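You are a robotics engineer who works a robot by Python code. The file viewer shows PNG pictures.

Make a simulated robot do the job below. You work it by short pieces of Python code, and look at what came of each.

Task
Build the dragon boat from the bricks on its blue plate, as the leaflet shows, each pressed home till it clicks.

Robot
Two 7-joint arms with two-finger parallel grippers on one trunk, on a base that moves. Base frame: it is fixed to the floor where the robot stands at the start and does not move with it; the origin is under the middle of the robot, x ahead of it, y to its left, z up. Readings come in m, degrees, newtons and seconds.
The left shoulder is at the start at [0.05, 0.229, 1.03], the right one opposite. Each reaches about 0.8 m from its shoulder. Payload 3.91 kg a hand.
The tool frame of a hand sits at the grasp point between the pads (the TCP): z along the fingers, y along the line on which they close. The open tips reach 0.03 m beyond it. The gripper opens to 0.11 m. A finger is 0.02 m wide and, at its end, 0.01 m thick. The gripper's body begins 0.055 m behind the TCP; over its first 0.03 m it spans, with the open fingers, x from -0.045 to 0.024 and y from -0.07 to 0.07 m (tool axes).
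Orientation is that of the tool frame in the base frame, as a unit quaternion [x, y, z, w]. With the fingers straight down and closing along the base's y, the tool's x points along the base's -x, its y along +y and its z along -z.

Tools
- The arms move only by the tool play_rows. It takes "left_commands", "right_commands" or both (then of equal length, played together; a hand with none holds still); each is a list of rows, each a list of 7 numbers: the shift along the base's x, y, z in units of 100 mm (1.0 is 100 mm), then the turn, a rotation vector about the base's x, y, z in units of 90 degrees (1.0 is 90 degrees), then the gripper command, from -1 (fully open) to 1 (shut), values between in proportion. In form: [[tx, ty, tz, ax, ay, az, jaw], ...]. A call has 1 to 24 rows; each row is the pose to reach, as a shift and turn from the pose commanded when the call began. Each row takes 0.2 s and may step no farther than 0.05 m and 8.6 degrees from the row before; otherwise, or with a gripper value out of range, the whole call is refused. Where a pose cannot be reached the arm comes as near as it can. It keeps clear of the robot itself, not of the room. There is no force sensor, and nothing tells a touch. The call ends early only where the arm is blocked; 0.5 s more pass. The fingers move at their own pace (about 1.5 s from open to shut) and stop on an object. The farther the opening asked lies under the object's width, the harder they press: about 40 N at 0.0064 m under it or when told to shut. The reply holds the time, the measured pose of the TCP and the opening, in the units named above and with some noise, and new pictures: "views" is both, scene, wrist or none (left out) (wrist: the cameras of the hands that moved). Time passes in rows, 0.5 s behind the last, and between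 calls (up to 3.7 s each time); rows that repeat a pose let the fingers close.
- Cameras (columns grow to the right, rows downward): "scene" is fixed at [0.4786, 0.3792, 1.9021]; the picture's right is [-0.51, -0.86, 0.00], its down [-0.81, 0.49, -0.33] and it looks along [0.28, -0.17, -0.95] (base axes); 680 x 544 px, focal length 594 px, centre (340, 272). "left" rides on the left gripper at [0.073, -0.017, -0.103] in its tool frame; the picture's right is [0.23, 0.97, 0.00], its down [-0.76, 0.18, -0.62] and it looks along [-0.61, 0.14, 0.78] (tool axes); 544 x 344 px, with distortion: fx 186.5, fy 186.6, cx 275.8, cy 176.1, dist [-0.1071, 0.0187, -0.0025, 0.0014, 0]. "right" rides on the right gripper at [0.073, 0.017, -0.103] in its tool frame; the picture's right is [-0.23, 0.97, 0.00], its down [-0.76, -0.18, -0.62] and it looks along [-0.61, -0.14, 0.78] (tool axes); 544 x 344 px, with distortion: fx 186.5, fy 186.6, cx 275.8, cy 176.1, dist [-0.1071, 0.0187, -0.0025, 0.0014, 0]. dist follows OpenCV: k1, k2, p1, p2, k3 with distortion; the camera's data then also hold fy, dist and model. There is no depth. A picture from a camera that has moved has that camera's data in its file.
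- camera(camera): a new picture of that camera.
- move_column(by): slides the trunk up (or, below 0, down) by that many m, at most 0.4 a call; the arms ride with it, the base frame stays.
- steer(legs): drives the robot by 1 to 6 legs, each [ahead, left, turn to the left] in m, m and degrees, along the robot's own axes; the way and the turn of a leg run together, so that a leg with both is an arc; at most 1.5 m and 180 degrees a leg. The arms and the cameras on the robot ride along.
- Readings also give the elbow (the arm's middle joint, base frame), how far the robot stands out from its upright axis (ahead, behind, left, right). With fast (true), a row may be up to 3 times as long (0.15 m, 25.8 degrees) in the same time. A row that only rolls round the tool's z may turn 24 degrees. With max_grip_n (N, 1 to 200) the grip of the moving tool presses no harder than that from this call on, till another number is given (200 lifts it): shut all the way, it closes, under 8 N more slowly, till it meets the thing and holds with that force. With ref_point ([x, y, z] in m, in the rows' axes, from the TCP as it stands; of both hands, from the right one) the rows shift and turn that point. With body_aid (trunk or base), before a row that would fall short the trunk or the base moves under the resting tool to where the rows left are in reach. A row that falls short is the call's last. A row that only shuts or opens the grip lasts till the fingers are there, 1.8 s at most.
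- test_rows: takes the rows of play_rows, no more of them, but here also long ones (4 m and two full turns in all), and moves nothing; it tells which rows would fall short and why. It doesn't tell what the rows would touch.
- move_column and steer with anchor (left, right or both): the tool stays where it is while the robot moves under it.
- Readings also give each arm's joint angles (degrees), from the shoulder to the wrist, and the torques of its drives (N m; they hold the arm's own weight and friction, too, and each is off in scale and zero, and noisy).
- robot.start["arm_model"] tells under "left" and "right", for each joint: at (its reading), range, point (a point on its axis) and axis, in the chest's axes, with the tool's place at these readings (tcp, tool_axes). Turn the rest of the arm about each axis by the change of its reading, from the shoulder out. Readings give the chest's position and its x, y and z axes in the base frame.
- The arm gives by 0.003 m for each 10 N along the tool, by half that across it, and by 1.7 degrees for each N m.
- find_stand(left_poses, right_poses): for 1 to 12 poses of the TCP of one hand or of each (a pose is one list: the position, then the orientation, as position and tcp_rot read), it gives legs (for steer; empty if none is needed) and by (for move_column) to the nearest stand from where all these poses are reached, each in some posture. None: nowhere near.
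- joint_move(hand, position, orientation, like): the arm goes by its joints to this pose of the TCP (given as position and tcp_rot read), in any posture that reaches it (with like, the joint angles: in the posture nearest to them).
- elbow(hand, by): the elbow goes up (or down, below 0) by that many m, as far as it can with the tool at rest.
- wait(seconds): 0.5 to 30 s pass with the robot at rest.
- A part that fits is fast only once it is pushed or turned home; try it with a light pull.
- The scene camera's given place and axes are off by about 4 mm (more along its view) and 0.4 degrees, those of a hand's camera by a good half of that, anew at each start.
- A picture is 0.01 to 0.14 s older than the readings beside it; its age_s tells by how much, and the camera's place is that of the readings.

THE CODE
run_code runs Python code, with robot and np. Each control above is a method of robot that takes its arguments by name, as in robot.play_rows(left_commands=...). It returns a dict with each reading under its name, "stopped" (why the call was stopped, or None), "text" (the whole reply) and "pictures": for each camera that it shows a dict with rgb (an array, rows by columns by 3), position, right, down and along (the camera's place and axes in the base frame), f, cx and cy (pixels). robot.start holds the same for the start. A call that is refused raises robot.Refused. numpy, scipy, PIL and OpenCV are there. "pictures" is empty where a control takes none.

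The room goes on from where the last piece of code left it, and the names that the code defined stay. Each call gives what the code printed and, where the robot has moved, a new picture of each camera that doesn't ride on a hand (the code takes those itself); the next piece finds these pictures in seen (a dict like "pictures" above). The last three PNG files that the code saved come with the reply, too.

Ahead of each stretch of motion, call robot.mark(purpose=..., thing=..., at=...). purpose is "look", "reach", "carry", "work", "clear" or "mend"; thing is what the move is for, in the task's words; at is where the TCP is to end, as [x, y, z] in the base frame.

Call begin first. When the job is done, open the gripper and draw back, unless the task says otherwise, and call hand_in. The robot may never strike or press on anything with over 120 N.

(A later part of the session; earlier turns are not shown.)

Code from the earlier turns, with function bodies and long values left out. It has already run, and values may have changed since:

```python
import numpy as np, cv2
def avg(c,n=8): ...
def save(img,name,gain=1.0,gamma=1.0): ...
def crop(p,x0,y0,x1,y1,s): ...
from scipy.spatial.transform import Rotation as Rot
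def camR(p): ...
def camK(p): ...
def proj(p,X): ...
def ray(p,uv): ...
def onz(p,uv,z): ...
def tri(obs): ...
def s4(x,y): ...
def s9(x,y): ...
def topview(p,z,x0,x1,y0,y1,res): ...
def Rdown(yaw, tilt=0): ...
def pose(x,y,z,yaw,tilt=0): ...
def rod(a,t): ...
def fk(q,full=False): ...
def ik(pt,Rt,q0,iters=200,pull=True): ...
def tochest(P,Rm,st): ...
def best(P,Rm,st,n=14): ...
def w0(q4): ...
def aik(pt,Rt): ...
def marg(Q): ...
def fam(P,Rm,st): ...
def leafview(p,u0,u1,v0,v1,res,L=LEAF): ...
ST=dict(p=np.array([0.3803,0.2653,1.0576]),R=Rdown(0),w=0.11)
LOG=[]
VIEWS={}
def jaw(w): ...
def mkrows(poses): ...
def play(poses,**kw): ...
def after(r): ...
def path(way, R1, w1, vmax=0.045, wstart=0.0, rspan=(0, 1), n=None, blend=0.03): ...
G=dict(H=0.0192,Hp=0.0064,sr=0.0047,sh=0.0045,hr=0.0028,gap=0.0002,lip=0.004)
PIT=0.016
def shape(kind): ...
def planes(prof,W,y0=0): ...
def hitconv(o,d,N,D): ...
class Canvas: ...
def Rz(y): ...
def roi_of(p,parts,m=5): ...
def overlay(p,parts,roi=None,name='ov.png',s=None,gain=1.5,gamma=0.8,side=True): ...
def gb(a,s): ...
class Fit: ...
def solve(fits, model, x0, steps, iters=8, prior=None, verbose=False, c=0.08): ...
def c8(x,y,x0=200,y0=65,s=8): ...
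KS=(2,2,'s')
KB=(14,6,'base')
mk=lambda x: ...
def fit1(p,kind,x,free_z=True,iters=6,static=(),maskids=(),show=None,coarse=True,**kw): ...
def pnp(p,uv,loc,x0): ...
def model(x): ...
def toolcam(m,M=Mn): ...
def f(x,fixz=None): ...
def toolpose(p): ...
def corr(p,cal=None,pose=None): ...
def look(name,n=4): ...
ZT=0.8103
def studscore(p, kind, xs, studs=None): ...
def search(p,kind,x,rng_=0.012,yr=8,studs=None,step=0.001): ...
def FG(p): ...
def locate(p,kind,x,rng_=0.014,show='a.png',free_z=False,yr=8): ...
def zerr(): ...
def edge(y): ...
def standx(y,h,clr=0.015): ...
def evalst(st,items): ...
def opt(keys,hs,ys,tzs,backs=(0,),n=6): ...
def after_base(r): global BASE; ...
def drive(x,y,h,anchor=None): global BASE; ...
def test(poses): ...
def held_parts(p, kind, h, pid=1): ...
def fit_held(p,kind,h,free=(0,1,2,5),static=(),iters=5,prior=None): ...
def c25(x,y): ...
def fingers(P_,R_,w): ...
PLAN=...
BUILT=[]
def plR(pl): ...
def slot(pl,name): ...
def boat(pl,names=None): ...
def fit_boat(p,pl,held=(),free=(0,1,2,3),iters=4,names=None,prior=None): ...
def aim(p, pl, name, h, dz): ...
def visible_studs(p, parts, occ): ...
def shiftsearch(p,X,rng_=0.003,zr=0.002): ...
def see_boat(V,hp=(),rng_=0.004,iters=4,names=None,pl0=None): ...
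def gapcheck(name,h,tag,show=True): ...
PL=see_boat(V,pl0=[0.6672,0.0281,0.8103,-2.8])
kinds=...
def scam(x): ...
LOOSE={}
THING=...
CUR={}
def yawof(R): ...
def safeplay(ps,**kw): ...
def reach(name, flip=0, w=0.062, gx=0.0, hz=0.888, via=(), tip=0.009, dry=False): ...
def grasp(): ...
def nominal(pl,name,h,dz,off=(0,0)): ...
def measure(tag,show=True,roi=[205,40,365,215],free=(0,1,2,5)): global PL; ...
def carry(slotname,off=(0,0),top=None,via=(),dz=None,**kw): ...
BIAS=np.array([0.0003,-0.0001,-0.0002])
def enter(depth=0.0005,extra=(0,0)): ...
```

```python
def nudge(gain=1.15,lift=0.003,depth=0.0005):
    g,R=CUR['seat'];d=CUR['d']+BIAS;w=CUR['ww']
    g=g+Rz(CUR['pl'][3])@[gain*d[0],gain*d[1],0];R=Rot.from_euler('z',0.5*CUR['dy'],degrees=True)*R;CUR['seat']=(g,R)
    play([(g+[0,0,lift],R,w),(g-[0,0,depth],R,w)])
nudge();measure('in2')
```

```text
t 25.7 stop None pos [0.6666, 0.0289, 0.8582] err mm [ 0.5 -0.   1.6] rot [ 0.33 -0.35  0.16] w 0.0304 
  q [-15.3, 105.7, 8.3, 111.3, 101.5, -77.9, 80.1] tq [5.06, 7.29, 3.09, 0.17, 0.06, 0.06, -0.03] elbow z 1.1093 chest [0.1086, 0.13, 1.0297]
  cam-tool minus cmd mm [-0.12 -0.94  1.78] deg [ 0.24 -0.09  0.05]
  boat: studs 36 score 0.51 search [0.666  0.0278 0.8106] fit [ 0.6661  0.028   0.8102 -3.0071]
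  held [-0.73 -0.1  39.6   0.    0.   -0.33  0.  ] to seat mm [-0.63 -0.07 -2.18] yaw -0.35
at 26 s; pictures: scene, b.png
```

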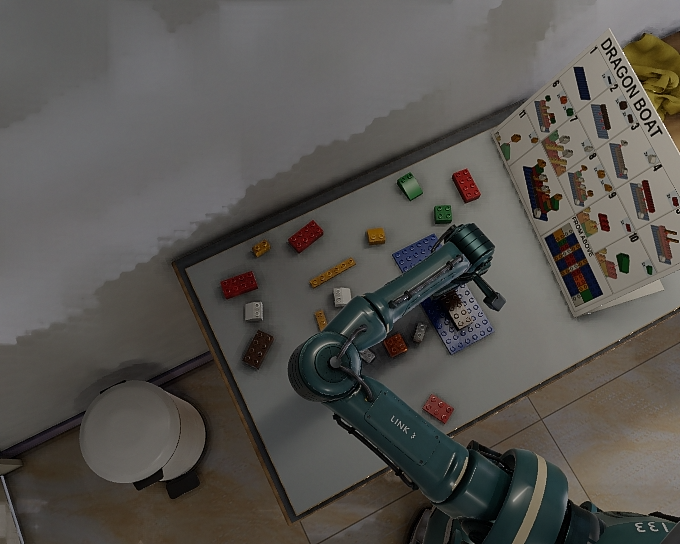

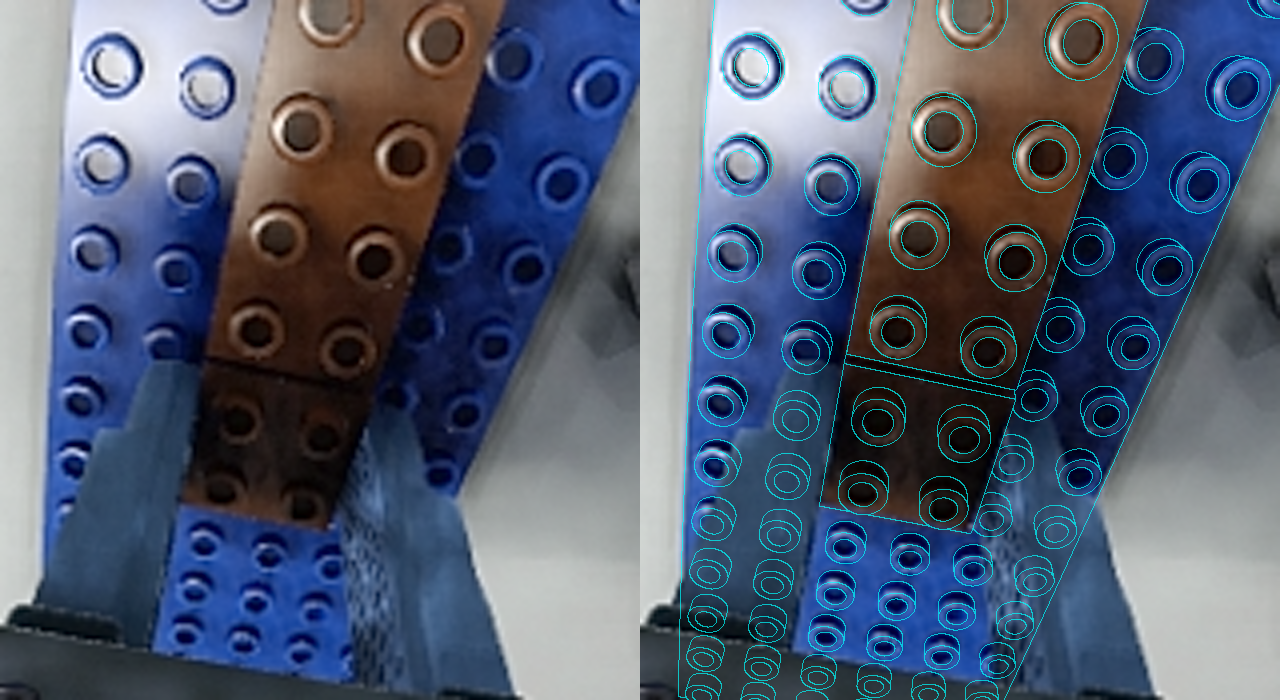

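```python
def press(depth=0.009):
    g,R=CUR['seat'];w=CUR['ww'];z0=g[2]-ST['p'][2]
    play([(g-[0,0,z0+(depth-z0)*f],R,w) for f in(0.55,1.0)]);return measure('press')
def pull(up=0.0035):
    g,R=CUR['seat'];w=CUR['ww']
    play([(g-[0,0,0.002],R,w),(g+[0,0,up],R,w)]);d=measure('pull');print('  plate z rise mm',round((CUR['pl'][2]-ZT)*1000,1));return d
def release(up=0.04,w=None,w2=None):
    global PL
    g,R=CUR['seat'];w=w or CUR['ww']+0.03
    robot.mark(purpose='clear',thing=THING[CUR['name']],at=(g+[0,0,up]).tolist())
    g0=g-[0,0,0.0005]
    play([(g0,R,CUR['ww']),(g0,R,w),(g+[0,0,up*0.4],R,w),(g+[0,0,up],R,w2 or w)])
    BUILT.append(CUR['slot']);LOOSE.pop(CUR['name'])
    V=look(CUR['name']+'_done');pl=CUR['pl'].copy();pl[2]=ZT;pl=see_boat(V,pl0=pl)
    # take the camera's own noise out by averaging with the reading and the command
    e=((V['tp']+LOG[-1]['pos']+ST['p'])/3-V['tp']);PL=pl.copy();PL[:2]+=e[:2];PL[2]=ZT;print('  PL',np.round(PL,4))
    overlay(V,boat(pl),roi=[205,20,365,215],s=4,name='c.png')
d=press()
if d[2]>-0.0007: d=pull()
```

```text
t 26.3 stop None pos [0.6663, 0.0287, 0.8554] err mm [ 0.2 -0.2  7.3] rot [ 0.11 -0.23  0.05] w 0.0304 
  q [-16.2, 105.8, 8.5, 111.2, 101.3, -77.2, 80.0] tq [0.98, 5.66, 0.92, 0.5, 0.15, 1.03, -0.07] elbow z 1.1058 chest [0.1072, 0.1311, 1.0298]
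  cam-tool minus cmd mm [ 0.03 -0.07  7.67] deg [ 0.15 -0.17  0.07]
  boat: studs 36 score 0.53 search [0.6663 0.0286 0.8109] fit [ 0.6663  0.0288  0.8107 -2.9522]
  held [-0.63 -0.07 39.43  0.    0.   -0.6   0.  ] to seat mm [-0.54 -0.08  0.76] yaw -0.59
t 27.1 stop None pos [0.666, 0.0289, 0.8587] err mm [-0.1 -0.  -1.9] rot [ 0.23 -0.01  0.05] w 0.0304 
  q [-15.5, 105.9, 8.5, 111.1, 101.8, -77.8, 79.8] tq [6.45, 9.57, 5.22, -0.93, 0.09, -0.08, -0.09] elbow z 1.1109 chest [0.1088, 0.1302, 1.0297]
  cam-tool minus cmd mm [ 1.23 -0.76 -2.5 ] deg [ 0.26  0.06 -0.01]
  boat: studs 35 score 0.47 search [0.6675 0.0281 0.8121] fit [ 0.6673  0.0282  0.813  -3.0629]
  held [-0.16 -0.12 39.09  0.    0.   -0.45  0.  ] to seat mm [-0.06 -0.06  0.44] yaw -0.47
  plate z rise mm 2.7
at 27 s; pictures: scene, b.png
```

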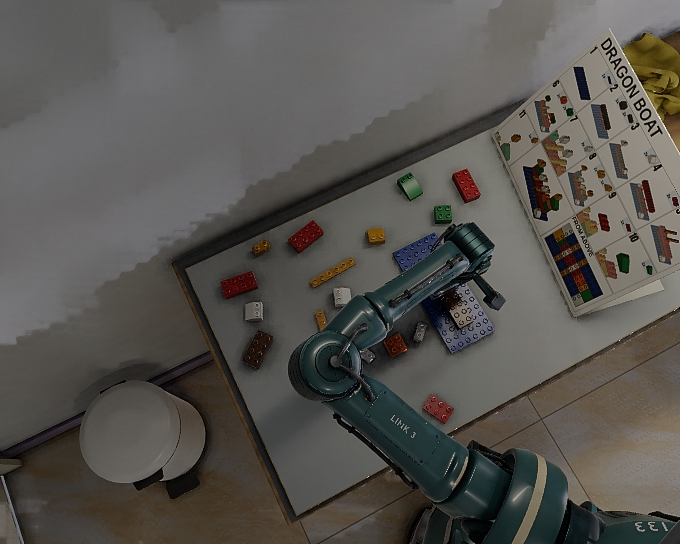

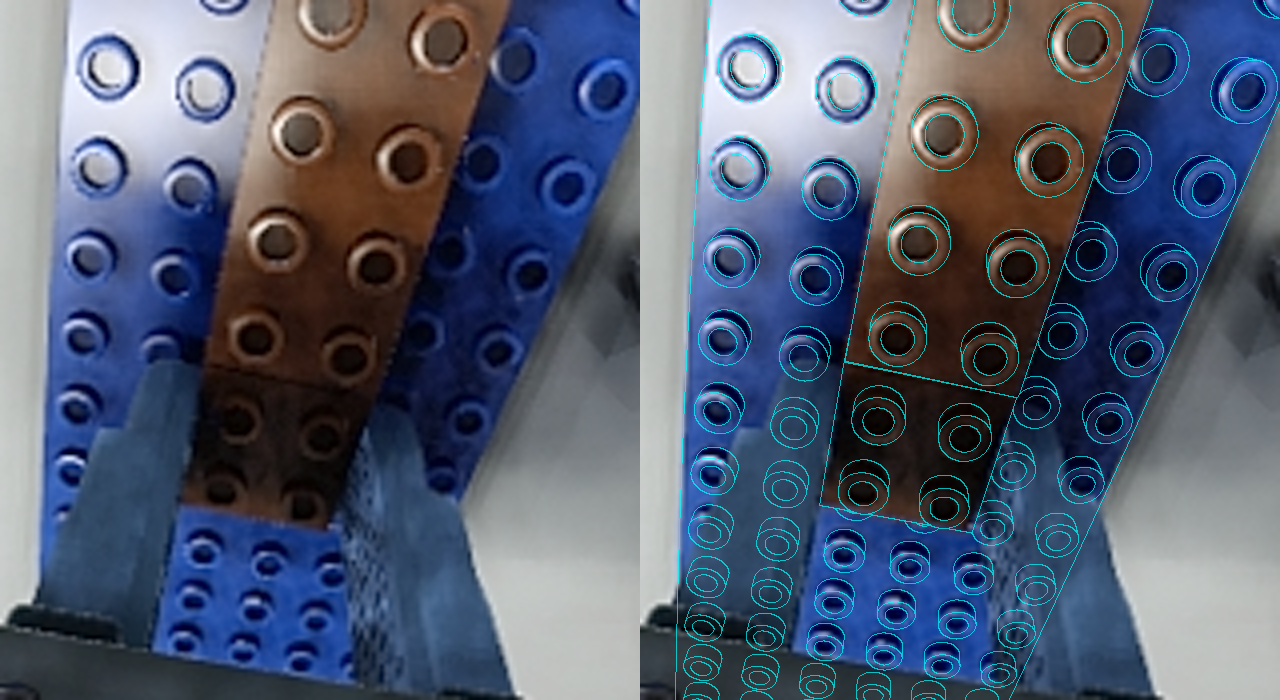

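```python
release()
reach('brownB',dry=True)
reach('brownB')
```

```text
t 28.7 stop None pos [0.6667, 0.0296, 0.896] err mm [ 0.6  0.7 -1.1] rot [ 0.11 -0.12  0.05] w 0.0516 
  q [-9.7, 106.6, 8.9, 110.5, 104.9, -83.3, 79.0] tq [6.6, 8.89, 4.73, -0.32, -0.05, -0.16, -0.07] elbow z 1.1192 chest [0.1088, 0.1302, 1.0299]
  cam-tool minus cmd mm [ 0.15  0.64 -0.78] deg [ 0.   -0.16 -0.1 ]
  boat: studs 70 score 0.49 search [0.6666 0.0282 0.8103] fit [ 0.6666  0.0286  0.8092 -3.1401]
  PL [ 0.6667  0.0284  0.8103 -3.1401]
11 every row is in reach
t 31.6 stop None pos [0.7447, 0.3862, 0.8881] err mm [-1.2  1.3  0.1] rot [-0.05 -0.1   0.23] w 0.0623 
  q [55.3, 132.5, -77.7, 91.6, 113.0, -75.7, -38.0] tq [-1.91, 6.21, 4.49, -1.73, 0.06, -0.17, -0.08] elbow z 1.1433 chest [0.1093, 0.1308, 1.0286]
  cam-tool minus cmd mm [-0.64  1.91 -1.66] deg [-0.13 -0.12  0.12]
  search [  0.7447   0.3852   0.8103 -55.0381] score 0.78 fit [  0.7447   0.3855   0.8103 -55.4661]
  moved from map mm [-1.2  0.6]
at 32 s; pictures: scene, c.png, a.png
```

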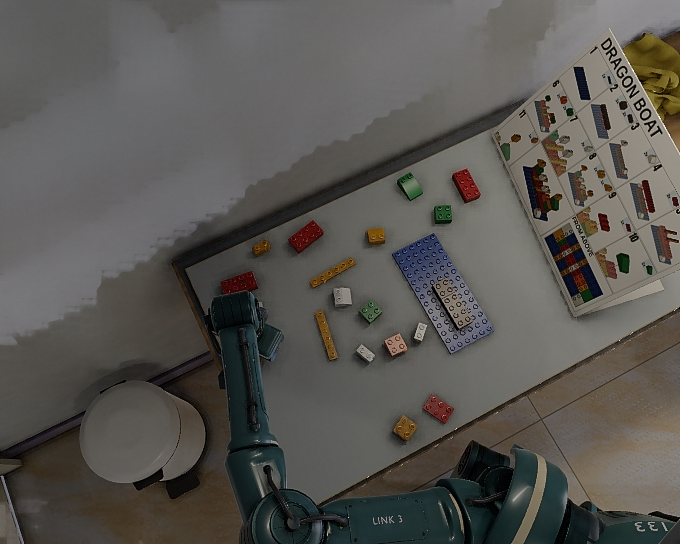

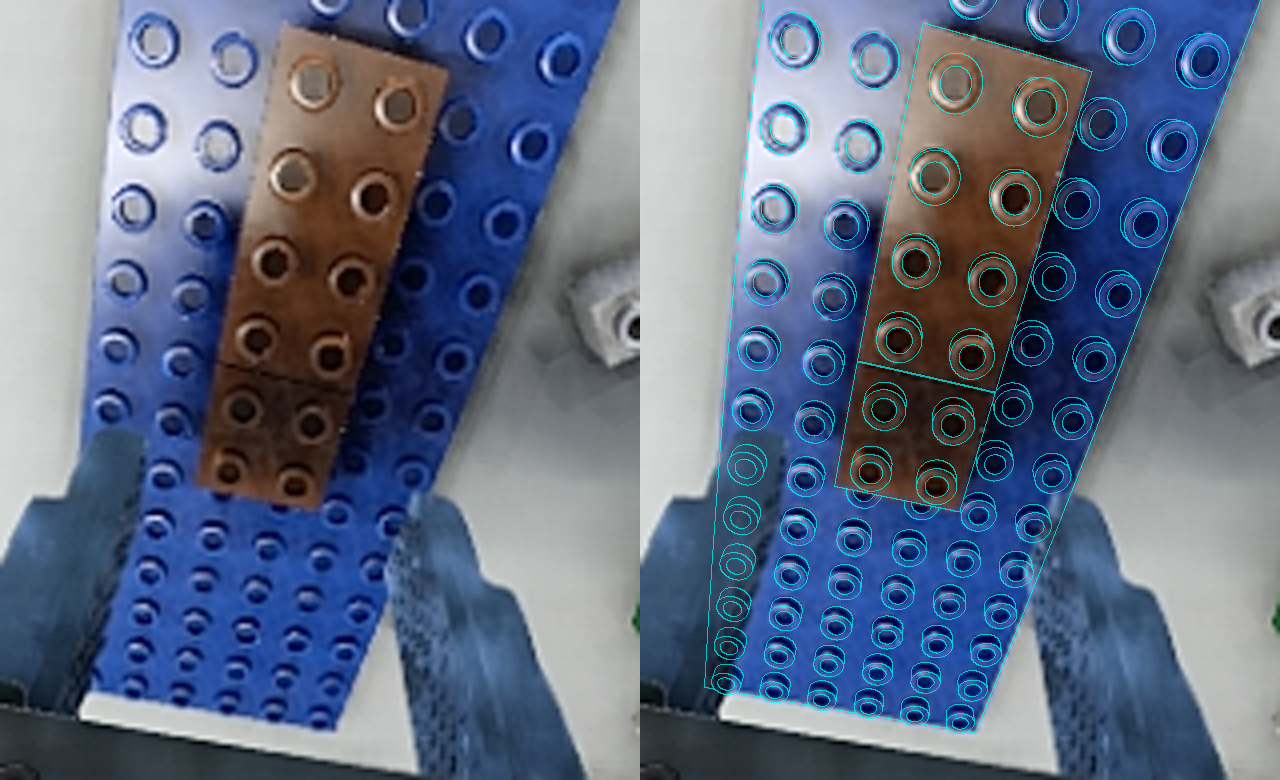

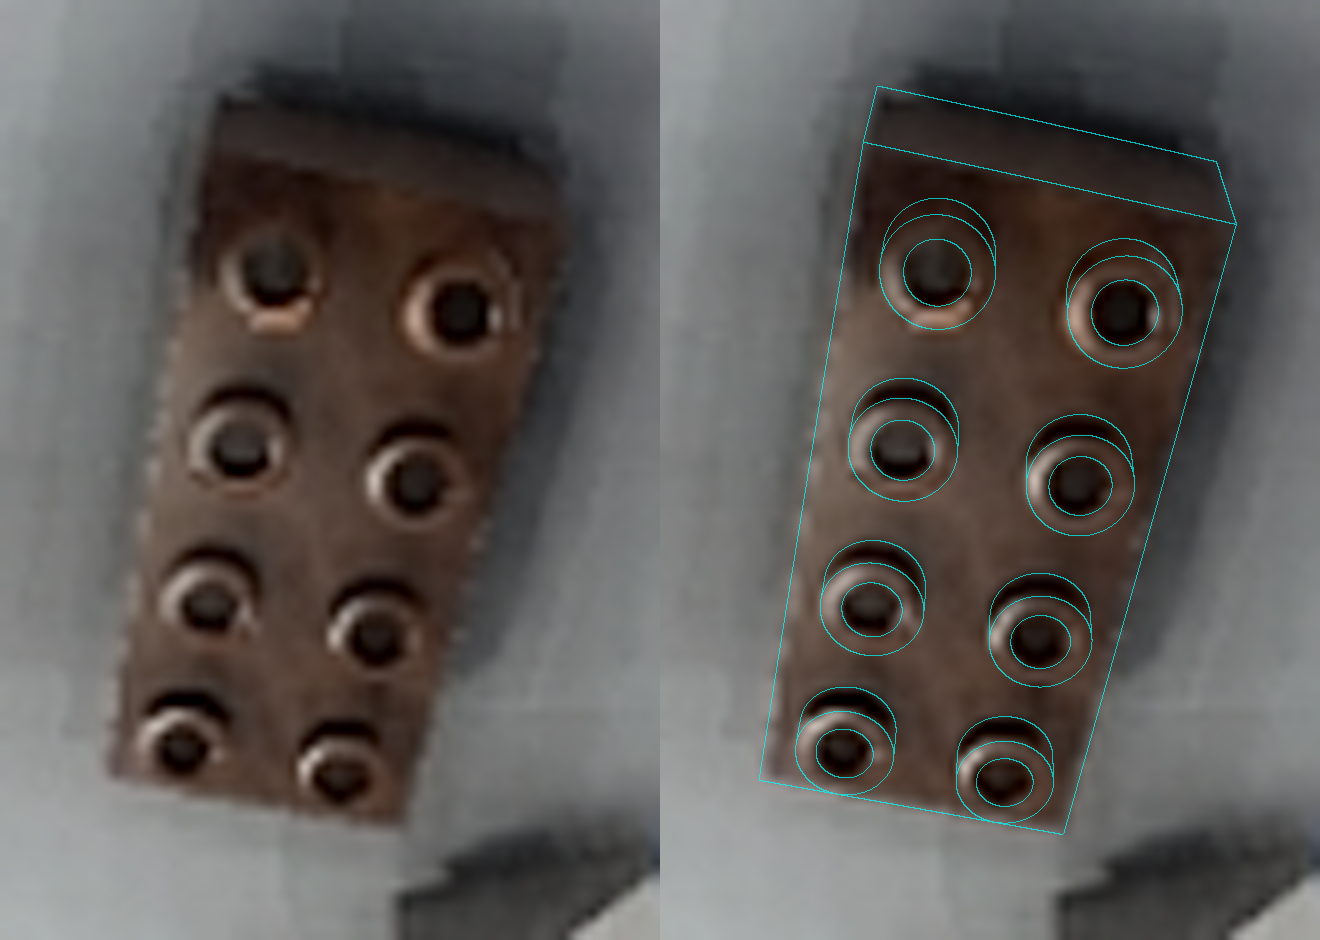

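```python
def measure(tag,show=True,roi=[205,40,365,215],free=(0,1,2)):
    V=look(CUR['name']+'_'+tag);k=CUR['kind'];name=CUR['slot']
    h0=CUR['h'].copy()
    if 5 not in free: h0[5]=-0.2
    h=fit_held(V,k,h0,static=boat(PL),iters=4,free=free,prior=[1e-3,1e-3,3e-4,1,1,1]);hp=held_parts(V,k,h,pid=2)
    pl=see_boat(V,hp)
    g,Rg,d,dy=aim(V,pl,name,h,0)
    dl=Rz(-pl[3])@d;e=(V['tp']+LOG[-1]['pos'])/2-ST['p']
    print('  held',np.round(h*[1e3,1e3,1e3,1,1,1,1],2),'to seat mm',np.round(dl*1000,2),'yaw',round(dy,2),'e',np.round(e*1000,1))
    if show: overlay(V,boat(pl)+hp,roi=roi,s=4,name='b.png')
    CUR.update(h=h,V=V,pl=pl,d=dl,dy=dy,aim=(g+0.5*np.r_[e[:2],0],Rg))
    return dl
def carry(slotname,off=(0,0),top=None,via=(),dz=None,lift=None,dry=False,**kw):
    CUR['slot']=slotname;h=CUR['h']
    g,R=nominal(PL,slotname,h,dz or G['sh']+0.0055,off)
    top=max(top or 0.895,g[2]+0.025)
    way=[[ST['p'][0],ST['p'][1],lift or top]]+list(via)+[[g[0],g[1],top],g+[0,0,0.006]]
    ps=path(way,R,CUR['ww'],rspan=(0.12,0.85),blend=0.022,vmax=0.04)+[(g+[0,0,0.002],R,CUR['ww']),(g,R,CUR['ww'])]
    if dry: print(len(ps),test(ps[-24:]));return ps
    robot.mark(purpose='carry',thing=THING[CUR['name']],at=g.tolist())
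    if len(ps)>24: raise RuntimeError('long')
    safeplay(ps);return measure('pre',**kw)
def heldok(w=0.0303): return abs(LOG[-1]['w']-w)<0.002 and abs(zerr())<0.003
grasp()
if heldok(): carry('brownB',off=(0.004,0))
```

```text
t 33.4 stop None pos [0.7442, 0.3837, 0.8501] err mm [-1.2  0.1 -0. ] rot [-0.05 -0.1  -0.07] w 0.0306 
  q [56.5, 130.3, -83.3, 92.6, 111.4, -70.2, -36.1] tq [-2.34, 6.69, 4.7, -1.49, 0.01, -0.11, -0.05] elbow z 1.1293 chest [0.1093, 0.1308, 1.0286]
  cam-tool minus cmd mm [-0.49 -0.27 -0.11] deg [-0.14 -0.06 -0.03]
  search [  0.7447   0.383    0.8103 -55.4661] score 0.84 fit [  0.7447   0.3831   0.8103 -55.7438]
  held [ 0.33 -0.31 39.1   0.    0.    0.33  0.  ]
t 36.9 stop None pos [0.7192, 0.0251, 0.866] err mm [ 0.2 -0.7  0.1] rot [-0.   -0.11  0.29] w 0.0306 
  q [36.8, 76.0, -22.4, 99.2, 80.9, -106.5, 71.9] tq [7.08, 7.96, 4.87, 1.54, -0.05, -0.01, -0.04] elbow z 0.9749 chest [0.1089, 0.1301, 1.0277]
  cam-tool minus cmd mm [ 0.06  0.58 -0.71] deg [ 0.05 -0.14  0.15]
  boat: studs 29 score 0.36 search [0.667  0.0284 0.8116] fit [ 0.667   0.0292  0.8097 -2.9623]
  held [ 0.65 -0.3  38.68  0.    0.   -0.2   0.  ] to seat mm [ -3.52   0.35 -10.36] yaw -0.5 e [ 0.1 -0.1 -0.3]
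at 37 s; pictures: scene, a.png, b.png
```

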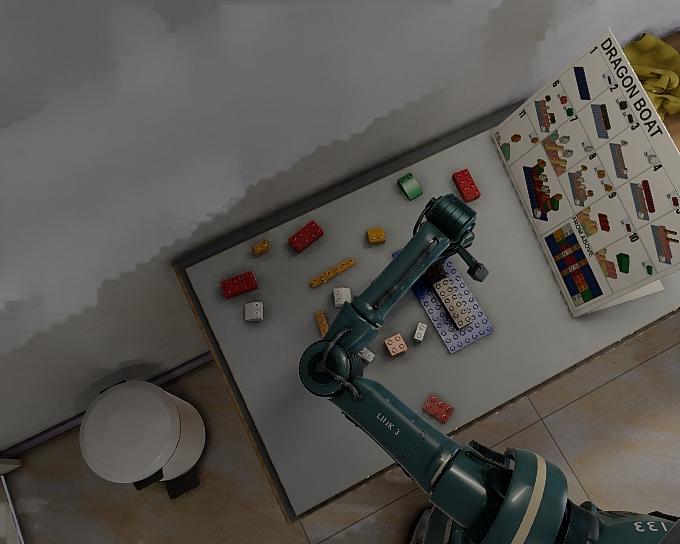

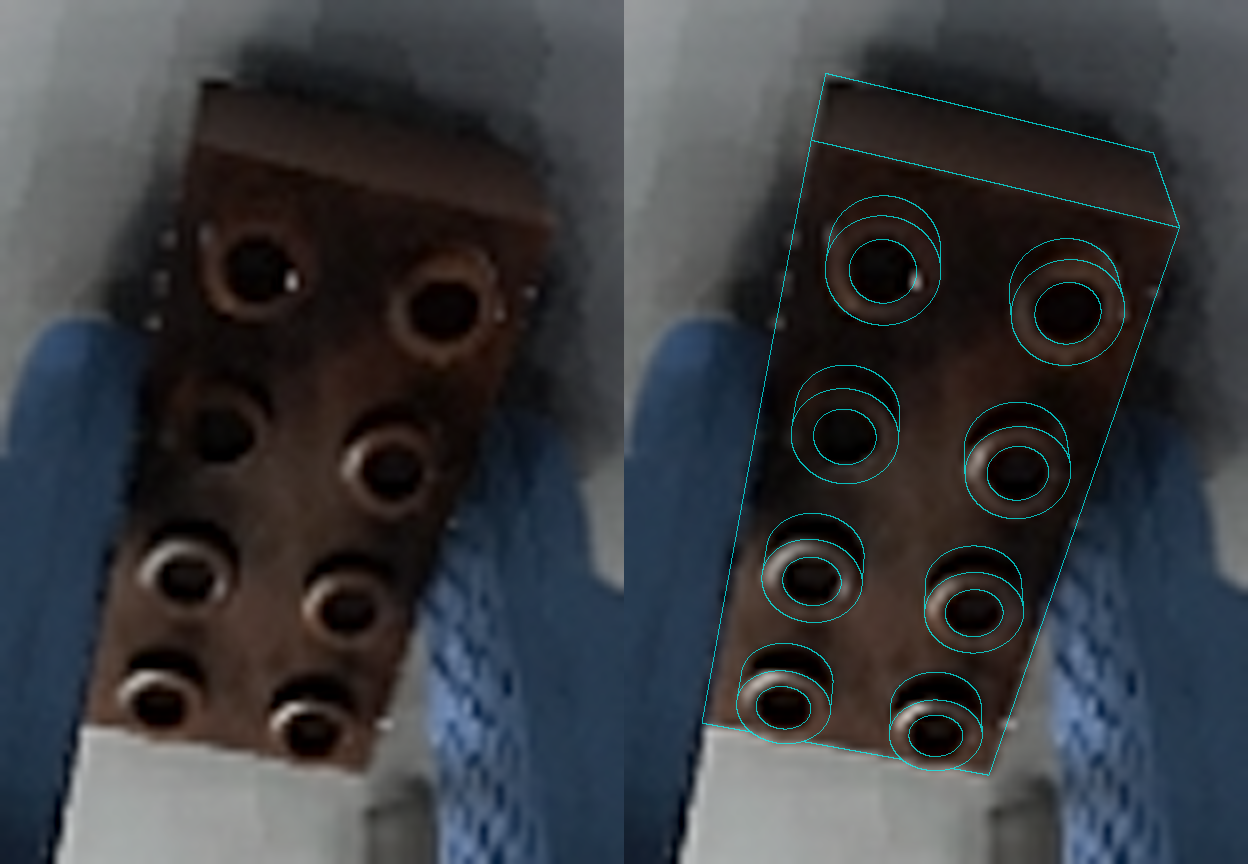

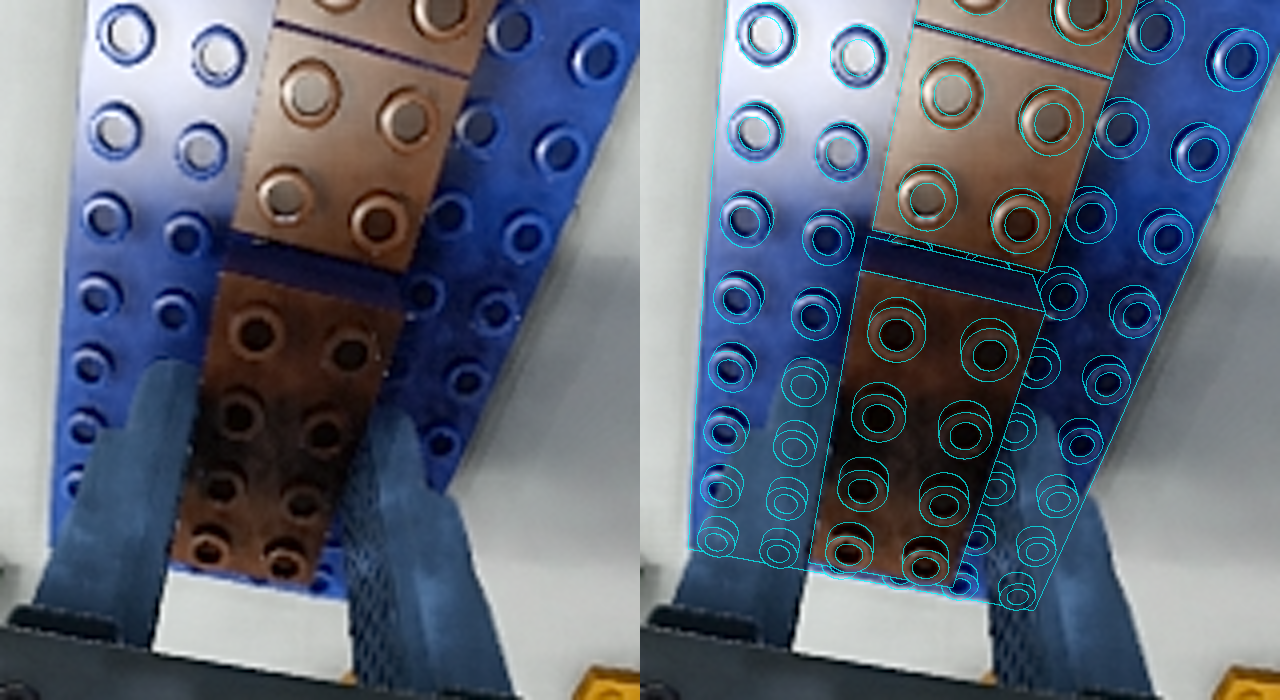

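```python
def entered(d): return d[2]>-0.0030 and abs(d[1]+BIAS[1])<0.0008 and abs(d[0]+BIAS[0])<0.001
def seat(depth=0.009,up=0.003,dopull=True):
    d=CUR['d']
    if not entered(d): print('NOT ENTERED');return False
    d=press(depth)
    if d[2]<-0.0007: print('NOT FLUSH');return False
    if dopull:
        d=pull(up)
        if d[2]<-0.0007: print('CAME FREE');return False
    return True
enter();measure('in');print(seat())
```

```text
t 38.0 stop None pos [0.7162, 0.0258, 0.8594] err mm [ 0.3 -0.4  4.6] rot [-0.24 -0.34  0.22] w 0.0306 
  q [34.9, 76.7, -22.3, 100.2, 81.1, -104.6, 71.9] tq [4.87, 6.52, 2.92, 1.46, 0.01, 0.0, -0.03] elbow z 0.9753 chest [0.1083, 0.1311, 1.0286]
  cam-tool minus cmd mm [ 0.14 -0.64  3.71] deg [-0.25 -0.31  0.11]
  boat: studs 30 score 0.41 search [0.6672 0.0276 0.8113] fit [ 0.6674  0.0281  0.8103 -3.3065]
  held [ 0.38 -0.26 39.01  0.    0.   -0.2   0.  ] to seat mm [-0.49  0.15 -2.79] yaw -0.3 e [ 0.2 -0.5  4.1]
t 38.7 stop None pos [0.715, 0.0255, 0.8565] err mm [-0.9 -0.7 10.2] rot [-0.47 -0.44  0.22] w 0.0306 
  q [34.1, 77.0, -22.3, 100.3, 81.1, -103.6, 71.9] tq [2.16, 4.32, -0.42, 0.43, -0.1, 0.04, 0.03] elbow z 0.9751 chest [0.1077, 0.1303, 1.0285]
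  cam-tool minus cmd mm [-0.02 -0.51  9.14] deg [-0.38 -0.29  0.16]
  boat: studs 30 score 0.4 search [0.6672 0.0276 0.8116] fit [ 0.6672  0.0281  0.8106 -3.2781]
  held [ 0.48 -0.25 38.92  0.    0.   -0.2   0.  ] to seat mm [-0.41  0.17  0.39] yaw -0.33 e [-0.4 -0.6  9.6]
t 39.6 stop None pos [0.7156, 0.0264, 0.8574] err mm [-0.3  0.2 -0.9] rot [-0.   -0.11  0.22] w 0.0306 
  q [34.8, 76.8, -22.3, 100.3, 81.2, -104.6, 72.1] tq [7.91, 7.93, 4.97, 1.59, 0.01, -0.18, -0.12] elbow z 0.9746 chest [0.1098, 0.1299, 1.028]
  cam-tool minus cmd mm [-0.26 -1.31 -1.54] deg [-0.05 -0.24  0.01]
  boat: studs 30 score 0.39 search [0.667  0.0271 0.8126] fit [ 0.667   0.0277  0.8119 -3.4245]
  held [ 0.55 -0.26 38.83  0.    0.   -0.2   0.  ] to seat mm [-0.34  0.18  0.36] yaw -0.32 e [-0.3 -0.5 -1.2]
  plate z rise mm 1.6
True
at 40 s; pictures: scene, b.png
```

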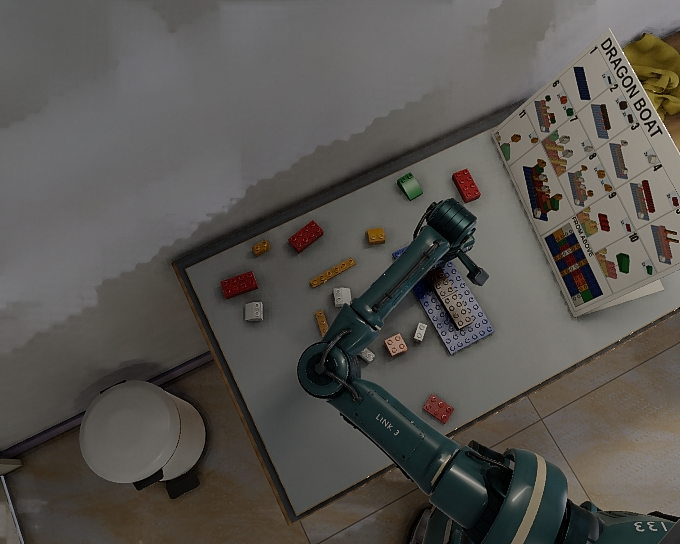

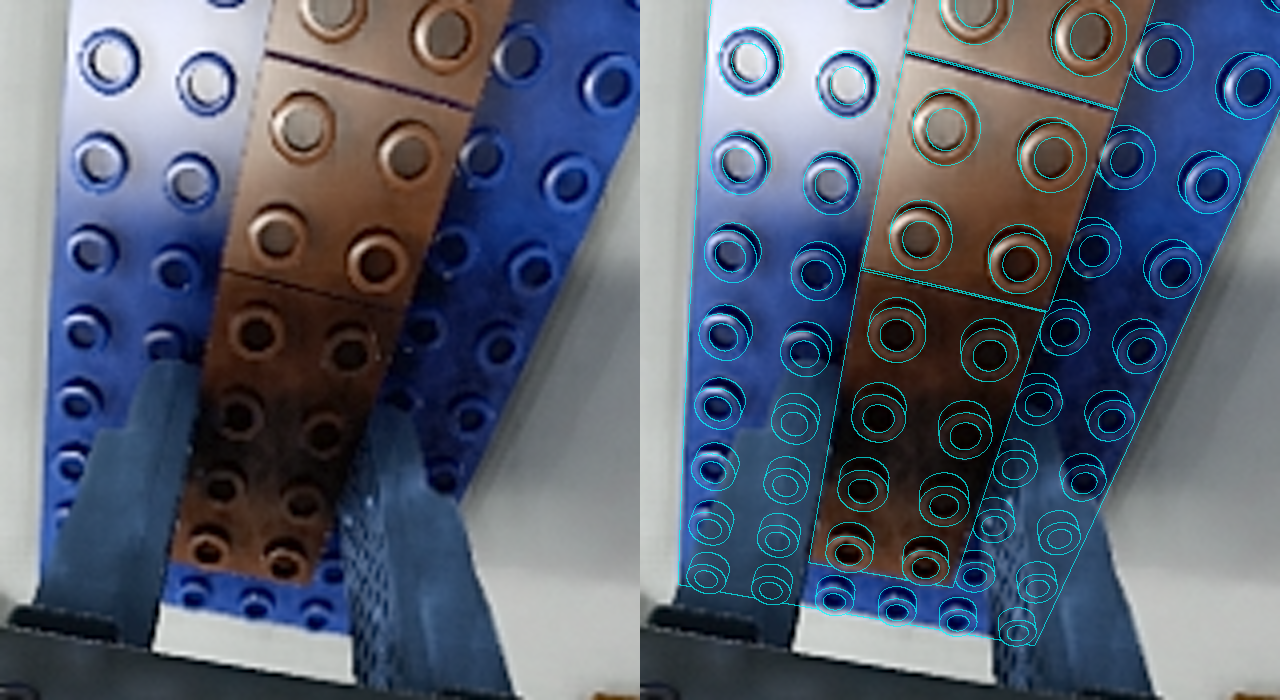

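```python
import inspect
def rect(c,yaw,a,b,n=12):
    t=np.linspace(-1,1,n);P_=np.r_[np.c_[t*a,np.full(n,b)],np.c_[t*a,np.full(n,-b)],np.c_[np.full(n,a),t*b],np.c_[np.full(n,-a),t*b]]
    return P_@Rz(yaw)[:2,:2].T+np.array(c[:2])
def clearance(name,flip,w,gx=0):
    x=LOOSE[name];c=x[:3]+Rz(x[3])@[gx,0,0];yaw=x[3]-flip;out=[]
    F=np.vstack([rect(c+Rz(yaw)@[0,s*(w/2+0.0058),0],yaw,0.0105,0.0058) for s in(-1,1)])
    others={k:(kinds[k],v) for k,v in LOOSE.items() if k!=name};others['plate']=(KB,PL)
    for k,(kd,v) in others.items():
        L=np.abs((F-v[:2])@Rz(v[3])[:2,:2])-[kd[0]*PIT/2,kd[1]*PIT/2]
        out.append((round(float((np.linalg.norm(np.maximum(L,0),axis=1)+np.minimum(L.max(1),0)).min()*1000),1),k))
    return sorted(out)[:3]
def measure(tag,show=True,roi=[205,40,365,215],free=(0,1,2)):
    V=look(CUR['name']+'_'+tag);k=CUR['kind'];name=CUR['slot']
    h0=CUR['h'].copy()
    if 5 not in free: h0[5]=0.0
    h=fit_held(V,k,h0,static=boat(PL),iters=4,free=free,prior=[1e-3,1e-3,3e-4,1,1,1]);hp=held_parts(V,k,h,pid=2)
    pl=see_boat(V,hp)
    g,Rg,d,dy=aim(V,pl,name,h,0)
    dl=Rz(-pl[3])@d;e=(V['tp']+LOG[-1]['pos'])/2-ST['p']
    print('  held',np.round(h*[1e3,1e3,1e3,1,1,1,1],2),'to seat mm',np.round(dl*1000,2),'yaw',round(dy,2),'e',np.round(e*1000,1))
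    if show: overlay(V,boat(pl)+hp,roi=roi,s=4,name='b.png')
    CUR.update(h=h,V=V,pl=pl,d=dl,dy=dy,aim=(g+0.5*np.r_[e[:2],0],Rg))
    return dl
release()
print(clearance('wsB',0,0.056,-0.003),clearance('wsA',180,0.05,-0.003))
reach('wsB',w=0.056,gx=-0.003,tip=0.008,dry=True)
reach('wsB',w=0.056,gx=-0.003,tip=0.008)
```

```text
t 41.2 stop None pos [0.716, 0.0265, 0.8954] err mm [0.1 0.3 0.1] rot [-0.   -0.11  0.22] w 0.0516 
  q [43.7, 76.4, -25.4, 99.2, 82.7, -110.2, 72.2] tq [7.39, 6.58, 5.05, 1.31, 0.12, -0.14, -0.08] elbow z 0.9833 chest [0.1086, 0.1308, 1.03]
  cam-tool minus cmd mm [ 0.3  -0.48 -0.58] deg [-0.03 -0.13  0.16]
  boat: studs 52 score 0.39 search [0.6662 0.0282 0.8116] fit [ 0.6663  0.0287  0.8101 -3.3266]
  PL [ 0.6661  0.0291  0.8103 -3.3266]
[(3.4, 'redC'), (72.0, 'y12'), (92.3, 'oarA')] [(5.7, 'oarA'), (17.7, 'greenA'), (24.5, 'oarB')]
11 every row is in reach
t 43.8 stop None pos [0.8118, 0.3581, 0.8884] err mm [-1.   2.6  0.4] rot [0.2  0.12 0.09] w 0.0564 
  q [41.0, 120.8, -68.0, 75.4, 118.4, -75.8, 76.2] tq [0.63, 11.03, 4.05, -2.19, -0.05, -0.11, -0.09] elbow z 1.1411 chest [0.1086, 0.1309, 1.0303]
  cam-tool minus cmd mm [ 1.42  2.01 -0.27] deg [ 0.11  0.03 -0.01]
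  search [ 0.8148  0.3579  0.8103 60.5809] score 0.54 fit [ 0.815   0.3585  0.8103 62.3042]
  moved from map mm [0.7 0.3]
at 44 s; pictures: scene, c.png, a.png
```

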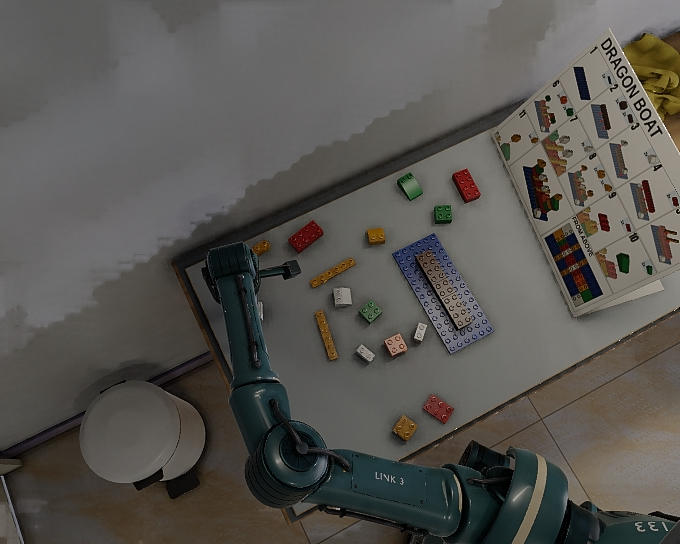

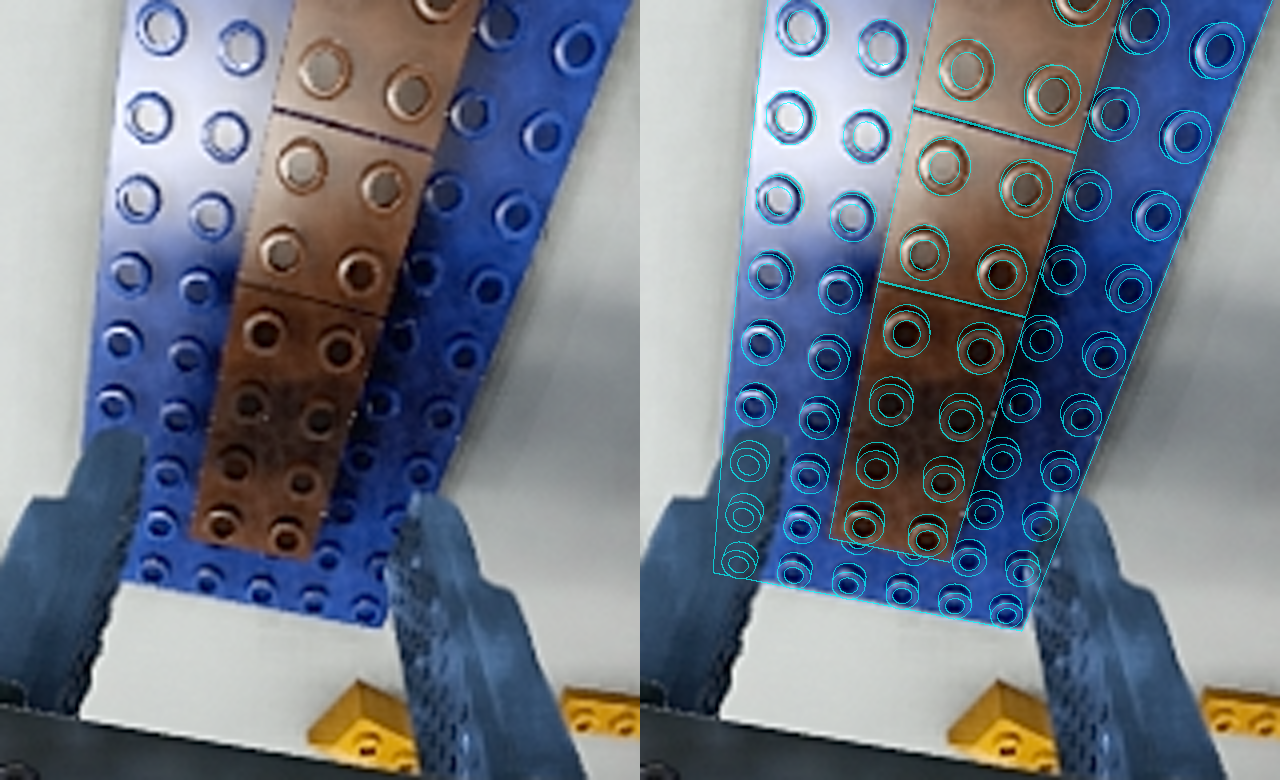

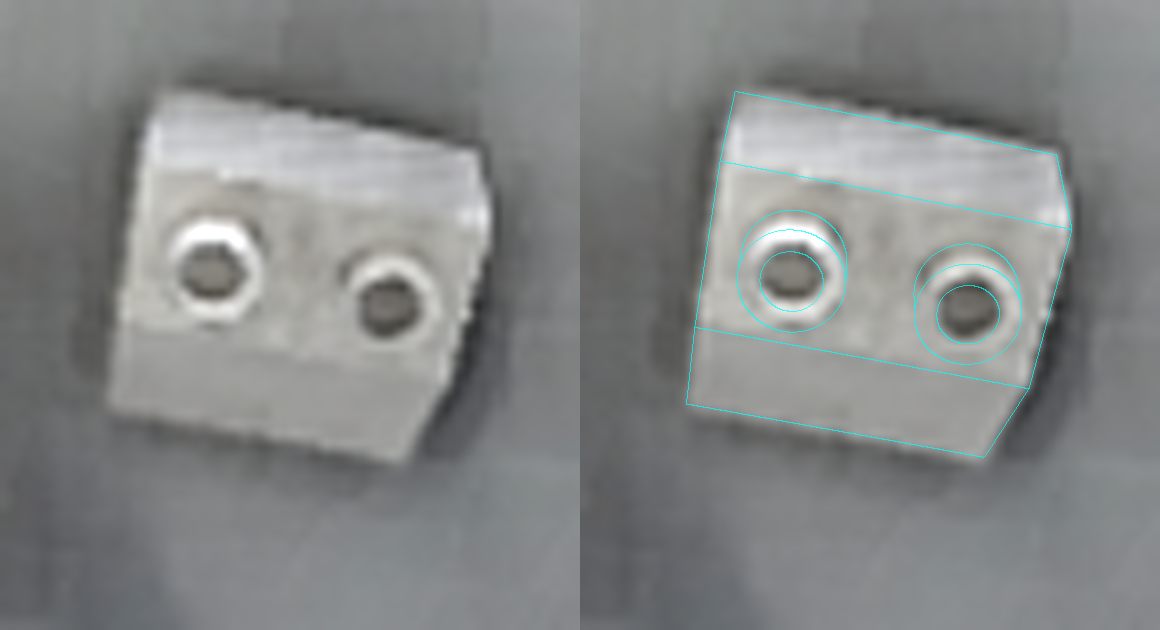

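```python
def grasp():
    x,V=CUR['x'],CUR['V'];name=CUR['name']
    g=x[:3]+Rz(x[3])@[CUR['gx'],0,0]+0.25*(V['cmd'][0]-V['tp']);g[2]=ZT+0.03+CUR['tip']+0.0004;R=Rdown(x[3]-CUR['flip'])
    robot.mark(purpose='reach',thing=THING[name],at=g.tolist())
    ps=path([g+[0,0,min(0.025,0.7*(ST['p'][2]-g[2]))],g],R,CUR['w'],vmax=0.016,rspan=(0,0.5),blend=0.01)
    safeplay(ps+[(g,R,CUR['ww'])])
    V=look(name+'_grasp');k=CUR['kind']
    xx=locate(V,k,[x[0],x[1],ZT,x[3]],0.003,yr=2,show=None)
    h=np.r_[V['tR'].T@(xx[:3]-V['tp']),0,0,0,CUR['flip']]
    h=fit_held(V,k,h);CUR['h']=h;print('  held',np.round(h*[1e3,1e3,1e3,1,1,1,1],2))
    overlay(V,held_parts(V,k,h),name='a.png')
V=CUR['V']
def model(x):
    G['lip']=x[4];return [([(1,KS,x[:3],Rz(x[3]))],V)]
x0=np.r_[CUR['x'],0.004];x=solve([Fit(V,roi_of(V,model(x0)[0][0]),FG(V),(60,61))],model,x0,[3e-4,3e-4,5e-4,.6,6e-4],iters=8);print(x,solve.sd)
G['lip']=0.004
CUR['w']=0.047;print(clearance('wsB',0,0.047,-0.003))
grasp()
if heldok(): carry('wsB',off=(0.002,-0.002),top=0.9)
```

```text
[ 0.81518359  0.35910383  0.80811232 62.28615311  0.00544495] [0.00009    0.00019228 0.00052926 0.34310257 0.0003814 ]
[(7.6, 'redC'), (76.5, 'y12'), (93.3, 'oarA')]
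t 45.7 stop None pos [0.8133, 0.3552, 0.8483] err mm [ 0.1 -0.1 -0.4] rot [0.   0.   0.21] w 0.0306 
  q [41.8, 118.3, -73.1, 76.3, 118.2, -70.2, 78.5] tq [0.05, 10.83, 3.93, -2.06, 0.05, -0.07, -0.04] elbow z 1.1277 chest [0.1085, 0.1309, 1.0303]
  cam-tool minus cmd mm [ 0.38 -0.32 -0.32] deg [0.07 0.04 0.01]
  search [ 0.8155  0.3572  0.8103 60.3042] score 0.37 fit [ 0.8154  0.3583  0.8103 62.1586]
  held [-3.12 -0.12 36.67  0.    0.    0.04  0.  ]
t 49.5 stop None pos [0.7587, -0.0119, 0.8655] err mm [-0.2 -1.7  2. ] rot [ 0.23 -0.01  0.08] w 0.0306 
  q [55.8, 68.7, -39.5, 84.7, 75.8, -106.7, 65.1] tq [8.88, 5.6, 5.1, 2.58, 0.12, -0.01, -0.02] elbow z 0.9709 chest [0.1086, 0.1309, 1.0299]
  cam-tool minus cmd mm [ 0.35 -1.25  0.77] deg [ 0.24 -0.06  0.07]
  boat: studs 38 score 0.53 search [0.6664 0.0278 0.8123] fit [ 0.6665  0.0279  0.812  -3.321 ]
  held [-2.81 -0.44 37.19  0.    0.    0.    0.  ] to seat mm [-1.68  2.22 -8.67] yaw -0.1 e [ 0.1 -1.5  1.4]
at 49 s; pictures: scene, a.png, b.png
```

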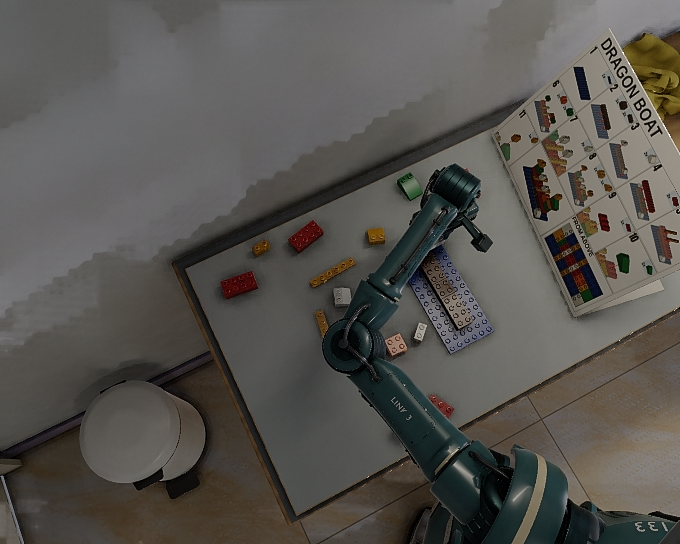

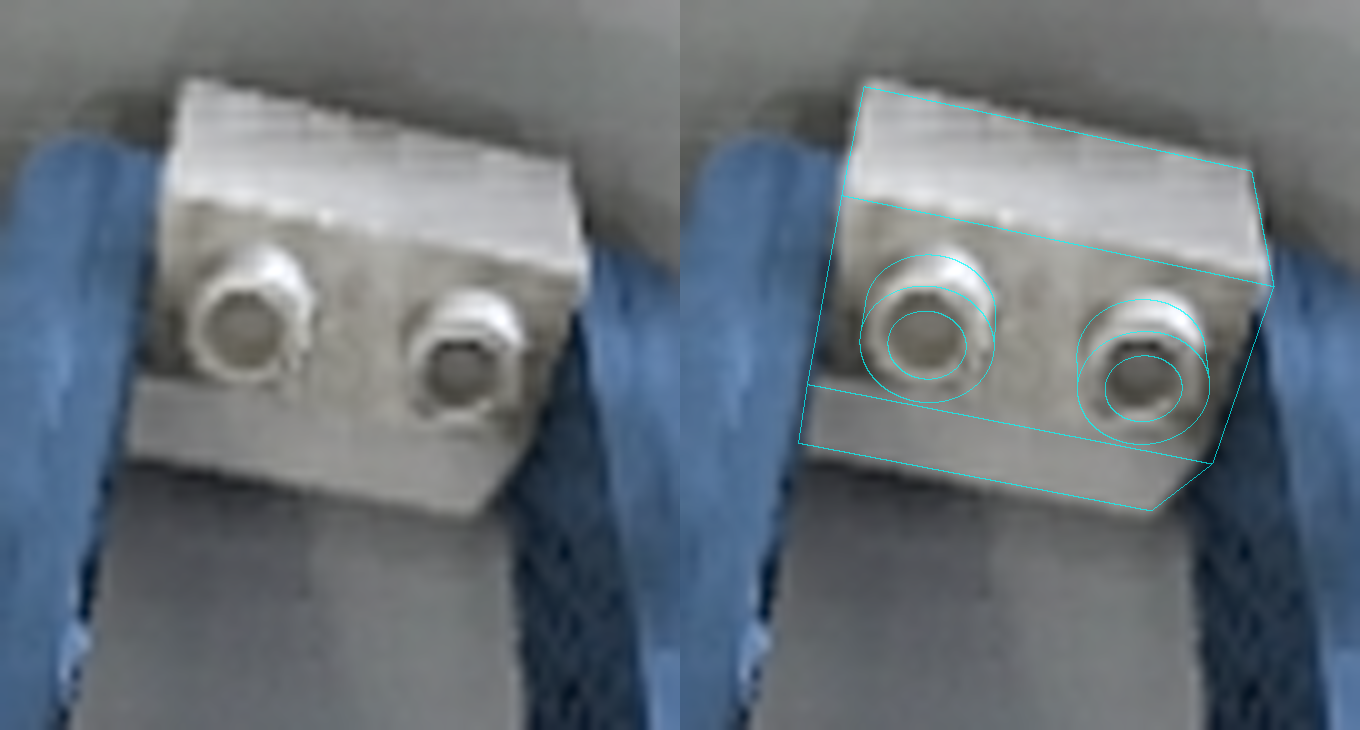

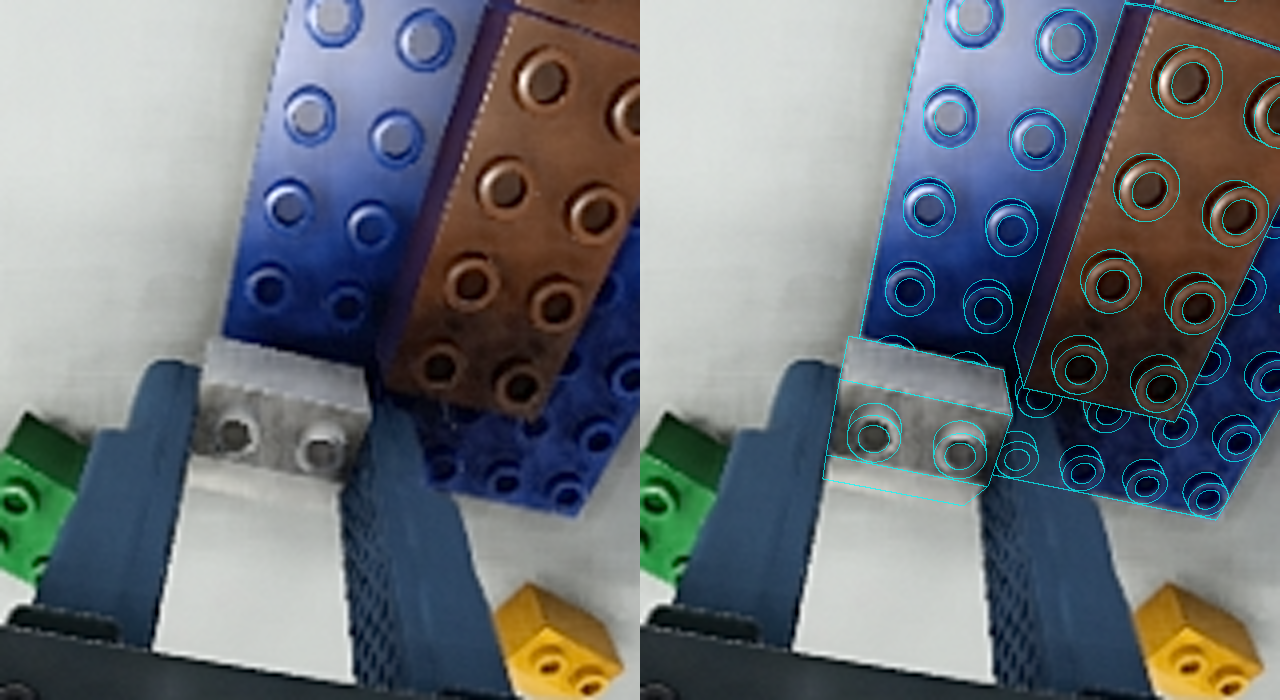

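```python
G['lip']=0.005
outs=[]
for nm in['wsB_grasp','wsB_pre']:
    p=VIEWS[nm];st=boat(CUR['pl']) if 'pre' in nm else []
    for h0,fr in[([-0.002,-0.0002,0.038,0,0,0,0],(0,1)),([-0.002,-0.0002,0.038,0,0,0,0],(0,1,2)),([-0.002,-0.0002,0.038,0,0,0,0],(0,1,2,4))]:
        h=fit_held(p,KS,h0,free=fr,static=st,iters=8);print(nm,fr,np.round(h*[1e3,1e3,1e3,1,1,1,1],2),round(solve.cost,1))
        if len(fr)==2: outs.append(overlay(p,held_parts(p,KS,h),roi=[243,115,311,175],s=10,name=None))
save(np.vstack(outs),'a.png')
```

```text
wsB_grasp (0, 1) [-3.64 -0.07 38.    0.    0.    0.    0.  ] 424.7
wsB_grasp (0, 1, 2) [-3.69 -0.05 38.08  0.    0.    0.    0.  ] 423.2
wsB_grasp (0, 1, 2, 4) [-4.03 -0.05 38.48  0.   -0.88  0.    0.  ] 403.0
wsB_pre (0, 1) [-3.15 -0.31 38.    0.    0.    0.    0.  ] 459.9
wsB_pre (0, 1, 2) [-3.39 -0.22 38.51  0.    0.    0.    0.  ] 460.6
wsB_pre (0, 1, 2, 4) [-4.21  0.22 41.43  0.    2.83  0.    0.  ] 442.0
at 49 s; pictures: a.png
```

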